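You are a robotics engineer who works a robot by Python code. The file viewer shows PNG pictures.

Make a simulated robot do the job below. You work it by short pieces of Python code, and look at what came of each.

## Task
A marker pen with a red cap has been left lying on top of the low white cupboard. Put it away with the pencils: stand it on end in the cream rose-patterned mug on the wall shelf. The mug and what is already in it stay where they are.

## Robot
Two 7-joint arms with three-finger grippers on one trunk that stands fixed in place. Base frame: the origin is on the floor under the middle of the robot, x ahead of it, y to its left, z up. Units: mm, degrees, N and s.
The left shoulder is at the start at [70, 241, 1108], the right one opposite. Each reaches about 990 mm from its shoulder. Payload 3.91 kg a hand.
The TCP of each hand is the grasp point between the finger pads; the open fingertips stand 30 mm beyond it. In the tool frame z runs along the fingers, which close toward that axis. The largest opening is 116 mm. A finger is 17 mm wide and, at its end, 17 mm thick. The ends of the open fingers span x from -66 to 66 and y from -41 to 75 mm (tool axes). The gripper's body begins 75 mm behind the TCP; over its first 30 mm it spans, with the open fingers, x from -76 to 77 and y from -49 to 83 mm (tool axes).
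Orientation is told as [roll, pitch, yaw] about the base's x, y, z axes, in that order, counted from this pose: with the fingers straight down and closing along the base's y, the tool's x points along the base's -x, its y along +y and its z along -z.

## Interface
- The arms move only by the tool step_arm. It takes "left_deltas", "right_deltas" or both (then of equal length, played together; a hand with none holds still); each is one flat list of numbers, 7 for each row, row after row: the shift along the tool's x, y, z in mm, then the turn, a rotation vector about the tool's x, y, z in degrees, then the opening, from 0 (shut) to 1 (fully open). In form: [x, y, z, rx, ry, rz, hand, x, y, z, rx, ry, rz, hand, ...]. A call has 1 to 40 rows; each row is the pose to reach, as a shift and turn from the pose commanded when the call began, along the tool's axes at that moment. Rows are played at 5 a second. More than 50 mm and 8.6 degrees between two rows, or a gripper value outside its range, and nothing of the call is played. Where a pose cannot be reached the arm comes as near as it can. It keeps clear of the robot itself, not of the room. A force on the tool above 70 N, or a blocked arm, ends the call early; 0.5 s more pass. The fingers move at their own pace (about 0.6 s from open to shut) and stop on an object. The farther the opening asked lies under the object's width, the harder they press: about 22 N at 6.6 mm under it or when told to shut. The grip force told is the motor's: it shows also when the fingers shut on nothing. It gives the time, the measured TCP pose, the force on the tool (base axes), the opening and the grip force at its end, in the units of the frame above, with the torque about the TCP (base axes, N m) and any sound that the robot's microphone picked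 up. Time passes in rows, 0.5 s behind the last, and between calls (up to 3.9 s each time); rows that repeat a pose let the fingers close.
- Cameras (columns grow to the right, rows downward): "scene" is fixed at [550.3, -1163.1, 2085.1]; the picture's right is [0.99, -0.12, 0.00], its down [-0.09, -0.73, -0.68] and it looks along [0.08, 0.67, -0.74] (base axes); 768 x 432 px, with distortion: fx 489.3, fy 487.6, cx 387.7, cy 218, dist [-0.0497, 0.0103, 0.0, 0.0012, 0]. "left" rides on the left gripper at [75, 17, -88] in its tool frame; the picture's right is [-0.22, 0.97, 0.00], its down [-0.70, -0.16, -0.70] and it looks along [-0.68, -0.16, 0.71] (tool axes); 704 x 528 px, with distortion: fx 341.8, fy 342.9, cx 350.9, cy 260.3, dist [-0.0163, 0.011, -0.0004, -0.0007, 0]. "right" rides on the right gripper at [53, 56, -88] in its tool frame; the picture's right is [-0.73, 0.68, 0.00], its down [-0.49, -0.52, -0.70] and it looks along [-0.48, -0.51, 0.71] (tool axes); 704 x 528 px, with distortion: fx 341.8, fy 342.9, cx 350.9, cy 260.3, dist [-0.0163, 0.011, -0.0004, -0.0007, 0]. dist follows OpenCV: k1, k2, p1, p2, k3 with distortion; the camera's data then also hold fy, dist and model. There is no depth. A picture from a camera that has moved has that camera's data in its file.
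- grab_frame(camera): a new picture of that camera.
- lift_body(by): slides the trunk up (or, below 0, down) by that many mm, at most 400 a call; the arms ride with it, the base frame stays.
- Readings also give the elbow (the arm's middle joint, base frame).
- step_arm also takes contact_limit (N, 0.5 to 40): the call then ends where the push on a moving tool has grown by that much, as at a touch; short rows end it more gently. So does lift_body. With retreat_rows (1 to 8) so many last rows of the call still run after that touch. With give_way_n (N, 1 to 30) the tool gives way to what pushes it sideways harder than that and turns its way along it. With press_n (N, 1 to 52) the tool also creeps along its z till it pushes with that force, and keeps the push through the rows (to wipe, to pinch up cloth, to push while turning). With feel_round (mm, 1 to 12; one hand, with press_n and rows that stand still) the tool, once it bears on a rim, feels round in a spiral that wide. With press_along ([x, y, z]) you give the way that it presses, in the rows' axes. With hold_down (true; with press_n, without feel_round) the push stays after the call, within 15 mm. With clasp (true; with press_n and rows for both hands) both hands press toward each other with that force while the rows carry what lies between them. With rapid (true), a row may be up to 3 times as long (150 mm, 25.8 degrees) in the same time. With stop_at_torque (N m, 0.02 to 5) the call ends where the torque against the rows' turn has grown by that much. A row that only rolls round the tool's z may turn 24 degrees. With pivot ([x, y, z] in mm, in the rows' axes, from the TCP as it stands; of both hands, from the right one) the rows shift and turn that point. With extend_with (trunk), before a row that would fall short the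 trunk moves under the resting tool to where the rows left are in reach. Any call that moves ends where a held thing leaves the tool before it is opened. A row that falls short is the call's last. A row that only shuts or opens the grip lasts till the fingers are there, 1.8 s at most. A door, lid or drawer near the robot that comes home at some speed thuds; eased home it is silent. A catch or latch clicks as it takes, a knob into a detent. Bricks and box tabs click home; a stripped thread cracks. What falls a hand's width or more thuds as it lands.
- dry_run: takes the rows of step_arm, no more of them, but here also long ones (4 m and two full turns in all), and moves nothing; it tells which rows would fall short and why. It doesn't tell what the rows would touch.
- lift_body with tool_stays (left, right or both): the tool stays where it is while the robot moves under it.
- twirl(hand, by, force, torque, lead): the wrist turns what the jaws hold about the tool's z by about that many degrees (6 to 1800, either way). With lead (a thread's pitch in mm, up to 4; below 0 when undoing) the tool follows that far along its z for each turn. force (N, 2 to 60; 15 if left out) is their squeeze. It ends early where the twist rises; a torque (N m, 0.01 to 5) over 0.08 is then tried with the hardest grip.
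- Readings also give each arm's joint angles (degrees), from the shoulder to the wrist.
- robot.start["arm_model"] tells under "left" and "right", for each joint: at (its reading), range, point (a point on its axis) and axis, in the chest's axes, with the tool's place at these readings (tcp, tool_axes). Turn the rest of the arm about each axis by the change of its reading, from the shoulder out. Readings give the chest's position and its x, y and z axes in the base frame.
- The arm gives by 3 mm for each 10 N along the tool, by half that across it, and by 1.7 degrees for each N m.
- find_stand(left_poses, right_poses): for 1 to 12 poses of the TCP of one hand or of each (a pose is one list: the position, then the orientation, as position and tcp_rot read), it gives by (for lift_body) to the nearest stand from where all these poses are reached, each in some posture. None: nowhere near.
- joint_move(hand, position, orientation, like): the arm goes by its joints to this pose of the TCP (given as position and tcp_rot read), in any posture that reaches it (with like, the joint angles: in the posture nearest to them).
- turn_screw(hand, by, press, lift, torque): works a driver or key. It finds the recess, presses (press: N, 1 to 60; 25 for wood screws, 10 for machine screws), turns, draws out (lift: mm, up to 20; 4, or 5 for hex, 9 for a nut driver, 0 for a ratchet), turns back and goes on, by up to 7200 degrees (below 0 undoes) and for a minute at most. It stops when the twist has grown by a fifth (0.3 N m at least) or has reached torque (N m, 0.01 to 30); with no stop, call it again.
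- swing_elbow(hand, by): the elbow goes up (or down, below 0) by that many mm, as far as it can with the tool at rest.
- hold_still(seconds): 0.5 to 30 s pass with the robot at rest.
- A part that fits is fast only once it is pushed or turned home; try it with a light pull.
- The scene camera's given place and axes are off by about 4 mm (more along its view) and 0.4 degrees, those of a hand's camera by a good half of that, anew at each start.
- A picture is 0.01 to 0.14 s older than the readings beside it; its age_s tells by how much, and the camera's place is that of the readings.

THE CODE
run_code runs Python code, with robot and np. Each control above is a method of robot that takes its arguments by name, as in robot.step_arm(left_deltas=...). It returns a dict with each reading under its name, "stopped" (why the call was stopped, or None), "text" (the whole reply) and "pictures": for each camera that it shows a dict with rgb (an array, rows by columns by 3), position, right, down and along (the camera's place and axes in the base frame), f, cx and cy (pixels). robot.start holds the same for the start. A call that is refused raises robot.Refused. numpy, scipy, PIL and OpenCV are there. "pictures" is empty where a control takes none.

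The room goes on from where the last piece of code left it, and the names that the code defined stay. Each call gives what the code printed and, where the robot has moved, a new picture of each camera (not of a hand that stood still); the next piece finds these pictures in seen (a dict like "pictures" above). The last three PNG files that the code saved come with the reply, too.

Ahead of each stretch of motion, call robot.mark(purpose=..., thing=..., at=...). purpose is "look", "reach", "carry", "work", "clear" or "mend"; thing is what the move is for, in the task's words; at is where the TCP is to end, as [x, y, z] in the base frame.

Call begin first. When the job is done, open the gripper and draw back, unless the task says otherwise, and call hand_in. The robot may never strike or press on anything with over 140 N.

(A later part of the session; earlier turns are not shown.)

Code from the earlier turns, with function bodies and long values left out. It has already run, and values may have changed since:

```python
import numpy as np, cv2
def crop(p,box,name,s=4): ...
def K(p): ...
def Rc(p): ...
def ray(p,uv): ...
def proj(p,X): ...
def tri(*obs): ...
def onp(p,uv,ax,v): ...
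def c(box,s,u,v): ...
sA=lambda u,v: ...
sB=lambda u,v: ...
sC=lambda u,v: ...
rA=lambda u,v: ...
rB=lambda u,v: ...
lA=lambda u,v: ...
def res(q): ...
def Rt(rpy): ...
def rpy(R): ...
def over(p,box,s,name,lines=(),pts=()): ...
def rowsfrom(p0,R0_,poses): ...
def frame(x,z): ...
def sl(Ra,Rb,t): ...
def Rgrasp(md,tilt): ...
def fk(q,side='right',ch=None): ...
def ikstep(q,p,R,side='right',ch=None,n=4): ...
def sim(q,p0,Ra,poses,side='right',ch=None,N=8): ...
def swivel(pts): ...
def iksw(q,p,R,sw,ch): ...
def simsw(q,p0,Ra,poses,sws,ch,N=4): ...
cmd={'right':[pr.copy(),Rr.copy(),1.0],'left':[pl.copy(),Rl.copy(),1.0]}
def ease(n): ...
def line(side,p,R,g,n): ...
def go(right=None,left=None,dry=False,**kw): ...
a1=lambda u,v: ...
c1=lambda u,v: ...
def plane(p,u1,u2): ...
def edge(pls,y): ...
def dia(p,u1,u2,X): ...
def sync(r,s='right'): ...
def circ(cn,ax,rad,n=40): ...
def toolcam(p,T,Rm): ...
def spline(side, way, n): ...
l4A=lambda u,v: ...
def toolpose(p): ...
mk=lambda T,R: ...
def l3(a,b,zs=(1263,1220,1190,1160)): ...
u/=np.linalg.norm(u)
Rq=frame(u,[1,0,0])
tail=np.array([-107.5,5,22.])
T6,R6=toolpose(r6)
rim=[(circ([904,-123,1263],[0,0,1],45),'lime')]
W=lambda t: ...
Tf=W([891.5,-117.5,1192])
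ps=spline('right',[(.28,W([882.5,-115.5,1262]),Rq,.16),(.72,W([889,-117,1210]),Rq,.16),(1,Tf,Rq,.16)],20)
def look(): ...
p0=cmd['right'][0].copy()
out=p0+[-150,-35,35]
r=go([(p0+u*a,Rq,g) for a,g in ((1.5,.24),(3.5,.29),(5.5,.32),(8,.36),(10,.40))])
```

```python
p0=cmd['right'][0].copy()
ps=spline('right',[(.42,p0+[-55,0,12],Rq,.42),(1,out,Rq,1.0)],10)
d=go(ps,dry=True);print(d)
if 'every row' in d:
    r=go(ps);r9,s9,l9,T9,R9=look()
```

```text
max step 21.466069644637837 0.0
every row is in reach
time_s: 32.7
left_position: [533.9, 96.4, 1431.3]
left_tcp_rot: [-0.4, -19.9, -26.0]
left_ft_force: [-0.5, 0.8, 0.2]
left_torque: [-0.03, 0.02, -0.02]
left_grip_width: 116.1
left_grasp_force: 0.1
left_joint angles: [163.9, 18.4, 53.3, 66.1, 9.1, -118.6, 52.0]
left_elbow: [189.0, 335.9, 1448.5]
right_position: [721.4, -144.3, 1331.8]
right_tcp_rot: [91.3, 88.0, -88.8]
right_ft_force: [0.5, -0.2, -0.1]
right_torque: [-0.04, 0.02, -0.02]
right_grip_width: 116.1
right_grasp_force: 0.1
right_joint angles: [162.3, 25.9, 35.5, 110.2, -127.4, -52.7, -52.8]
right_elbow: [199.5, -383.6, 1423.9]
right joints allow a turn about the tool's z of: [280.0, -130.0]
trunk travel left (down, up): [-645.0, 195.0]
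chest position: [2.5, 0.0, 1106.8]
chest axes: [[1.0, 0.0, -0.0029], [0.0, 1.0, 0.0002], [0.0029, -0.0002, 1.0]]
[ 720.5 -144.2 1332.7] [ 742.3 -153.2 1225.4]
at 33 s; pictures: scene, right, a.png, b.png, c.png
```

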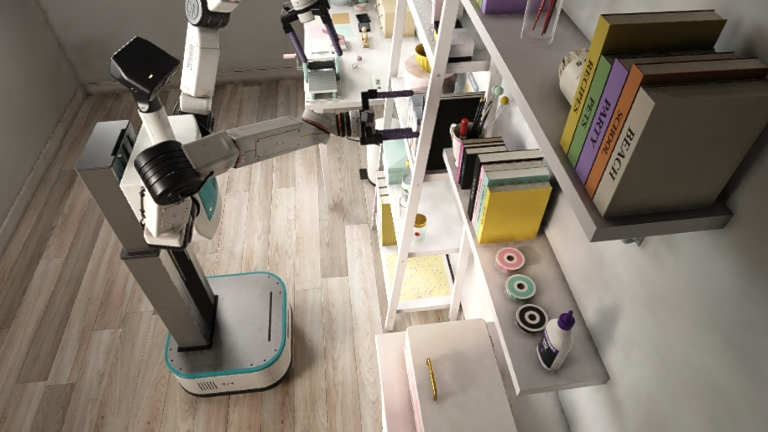

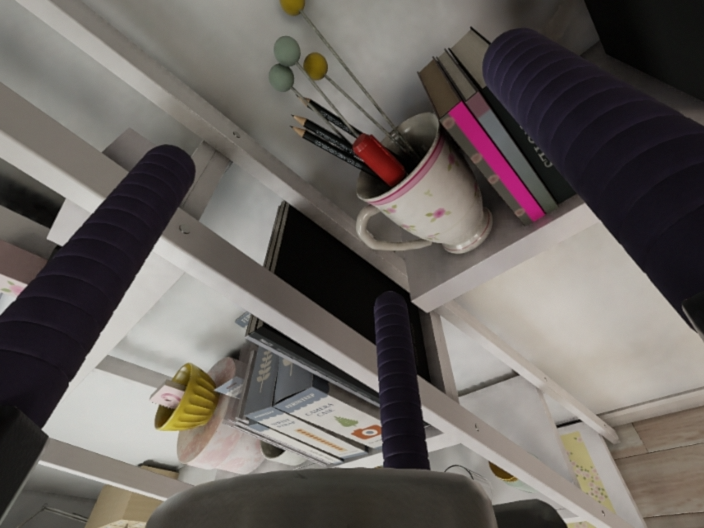

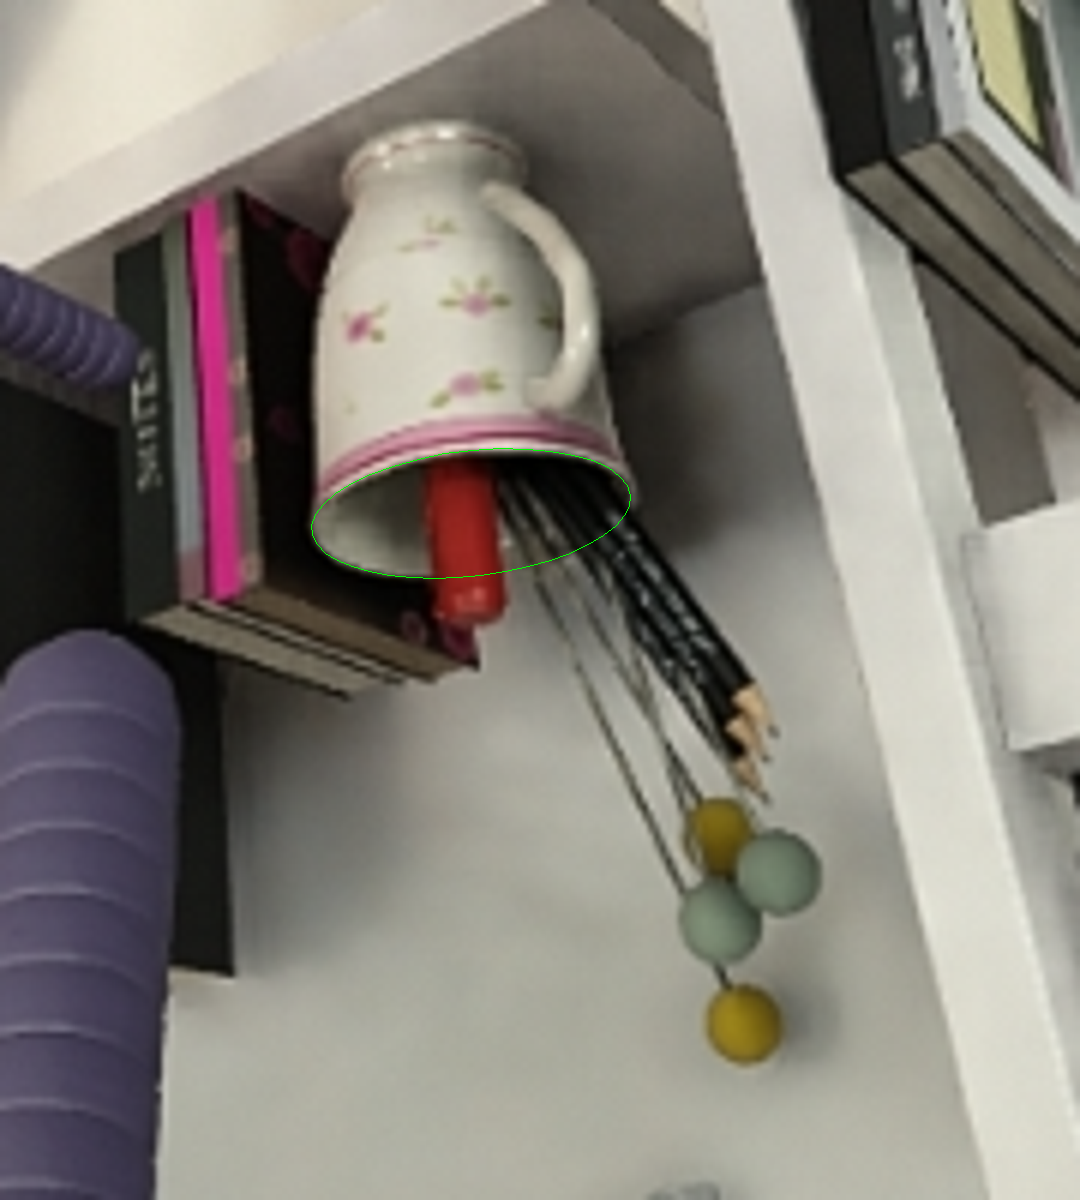

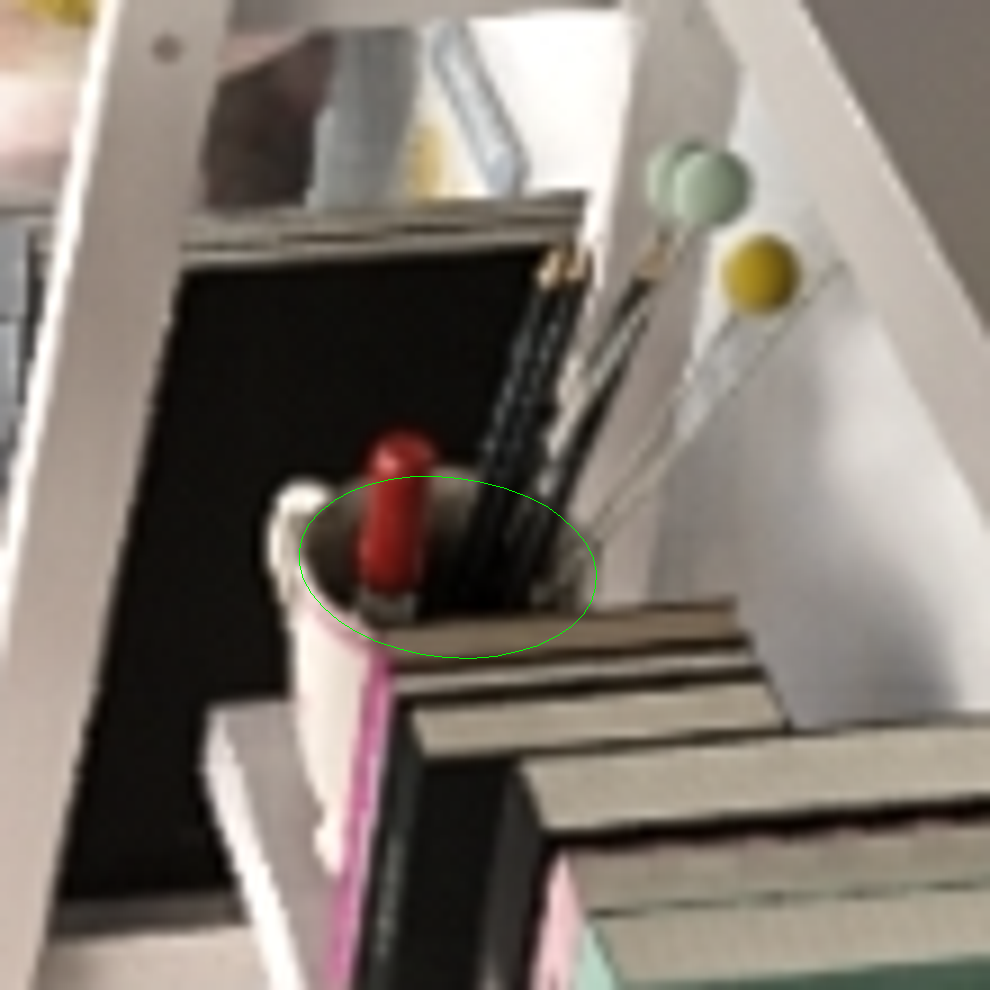

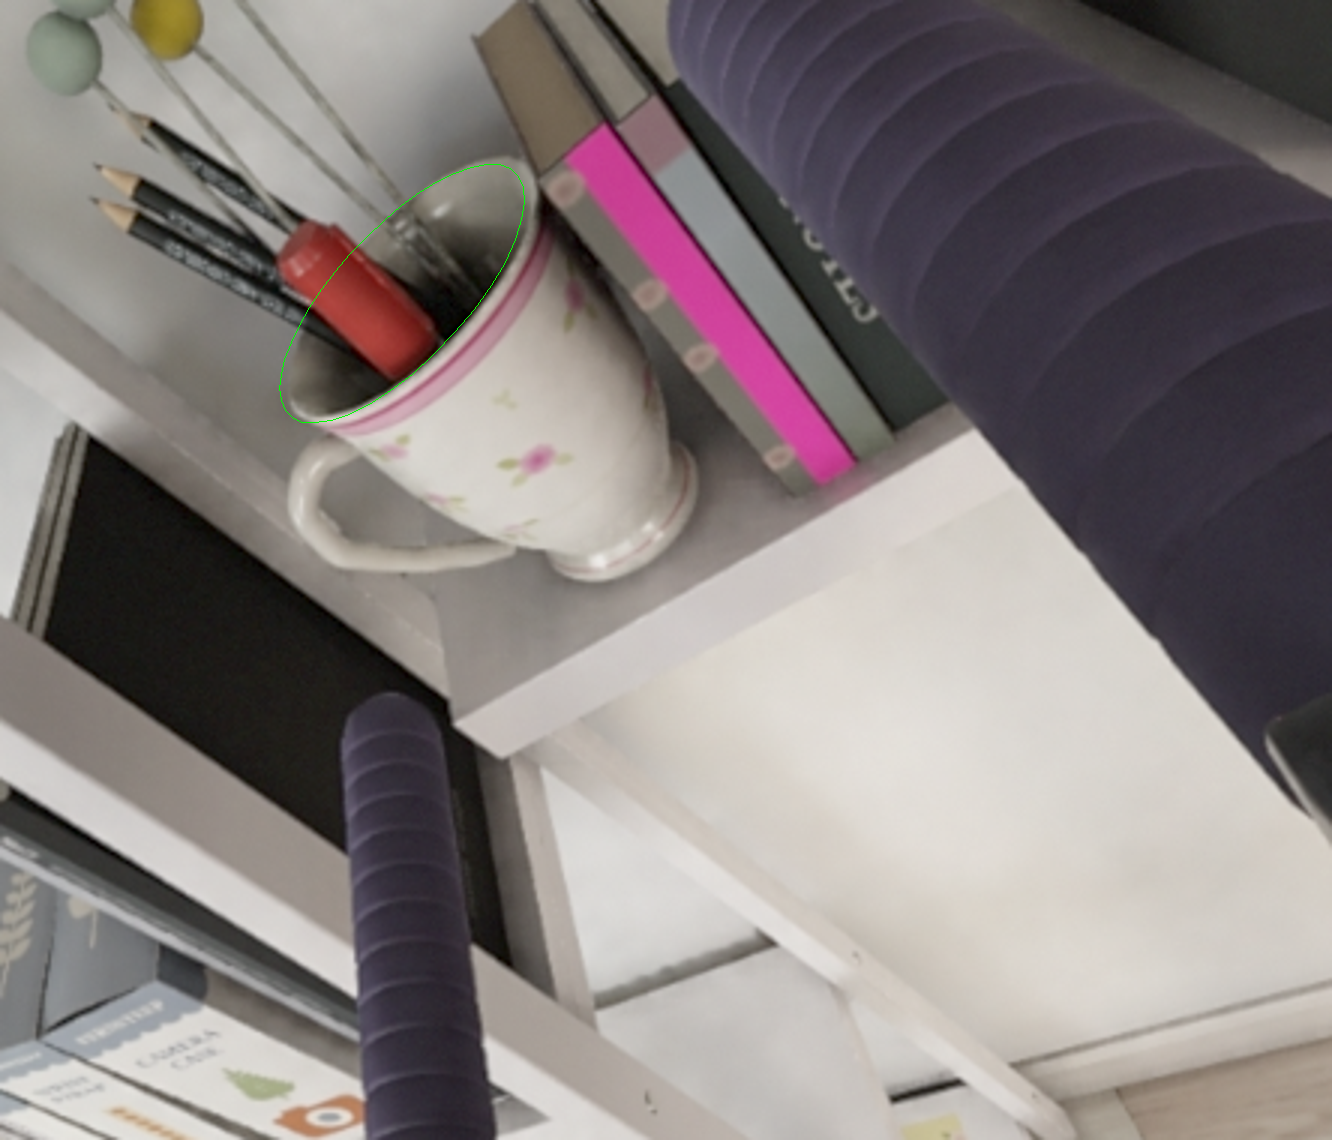

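Request:
hand_in()

```text
Handed in.
```

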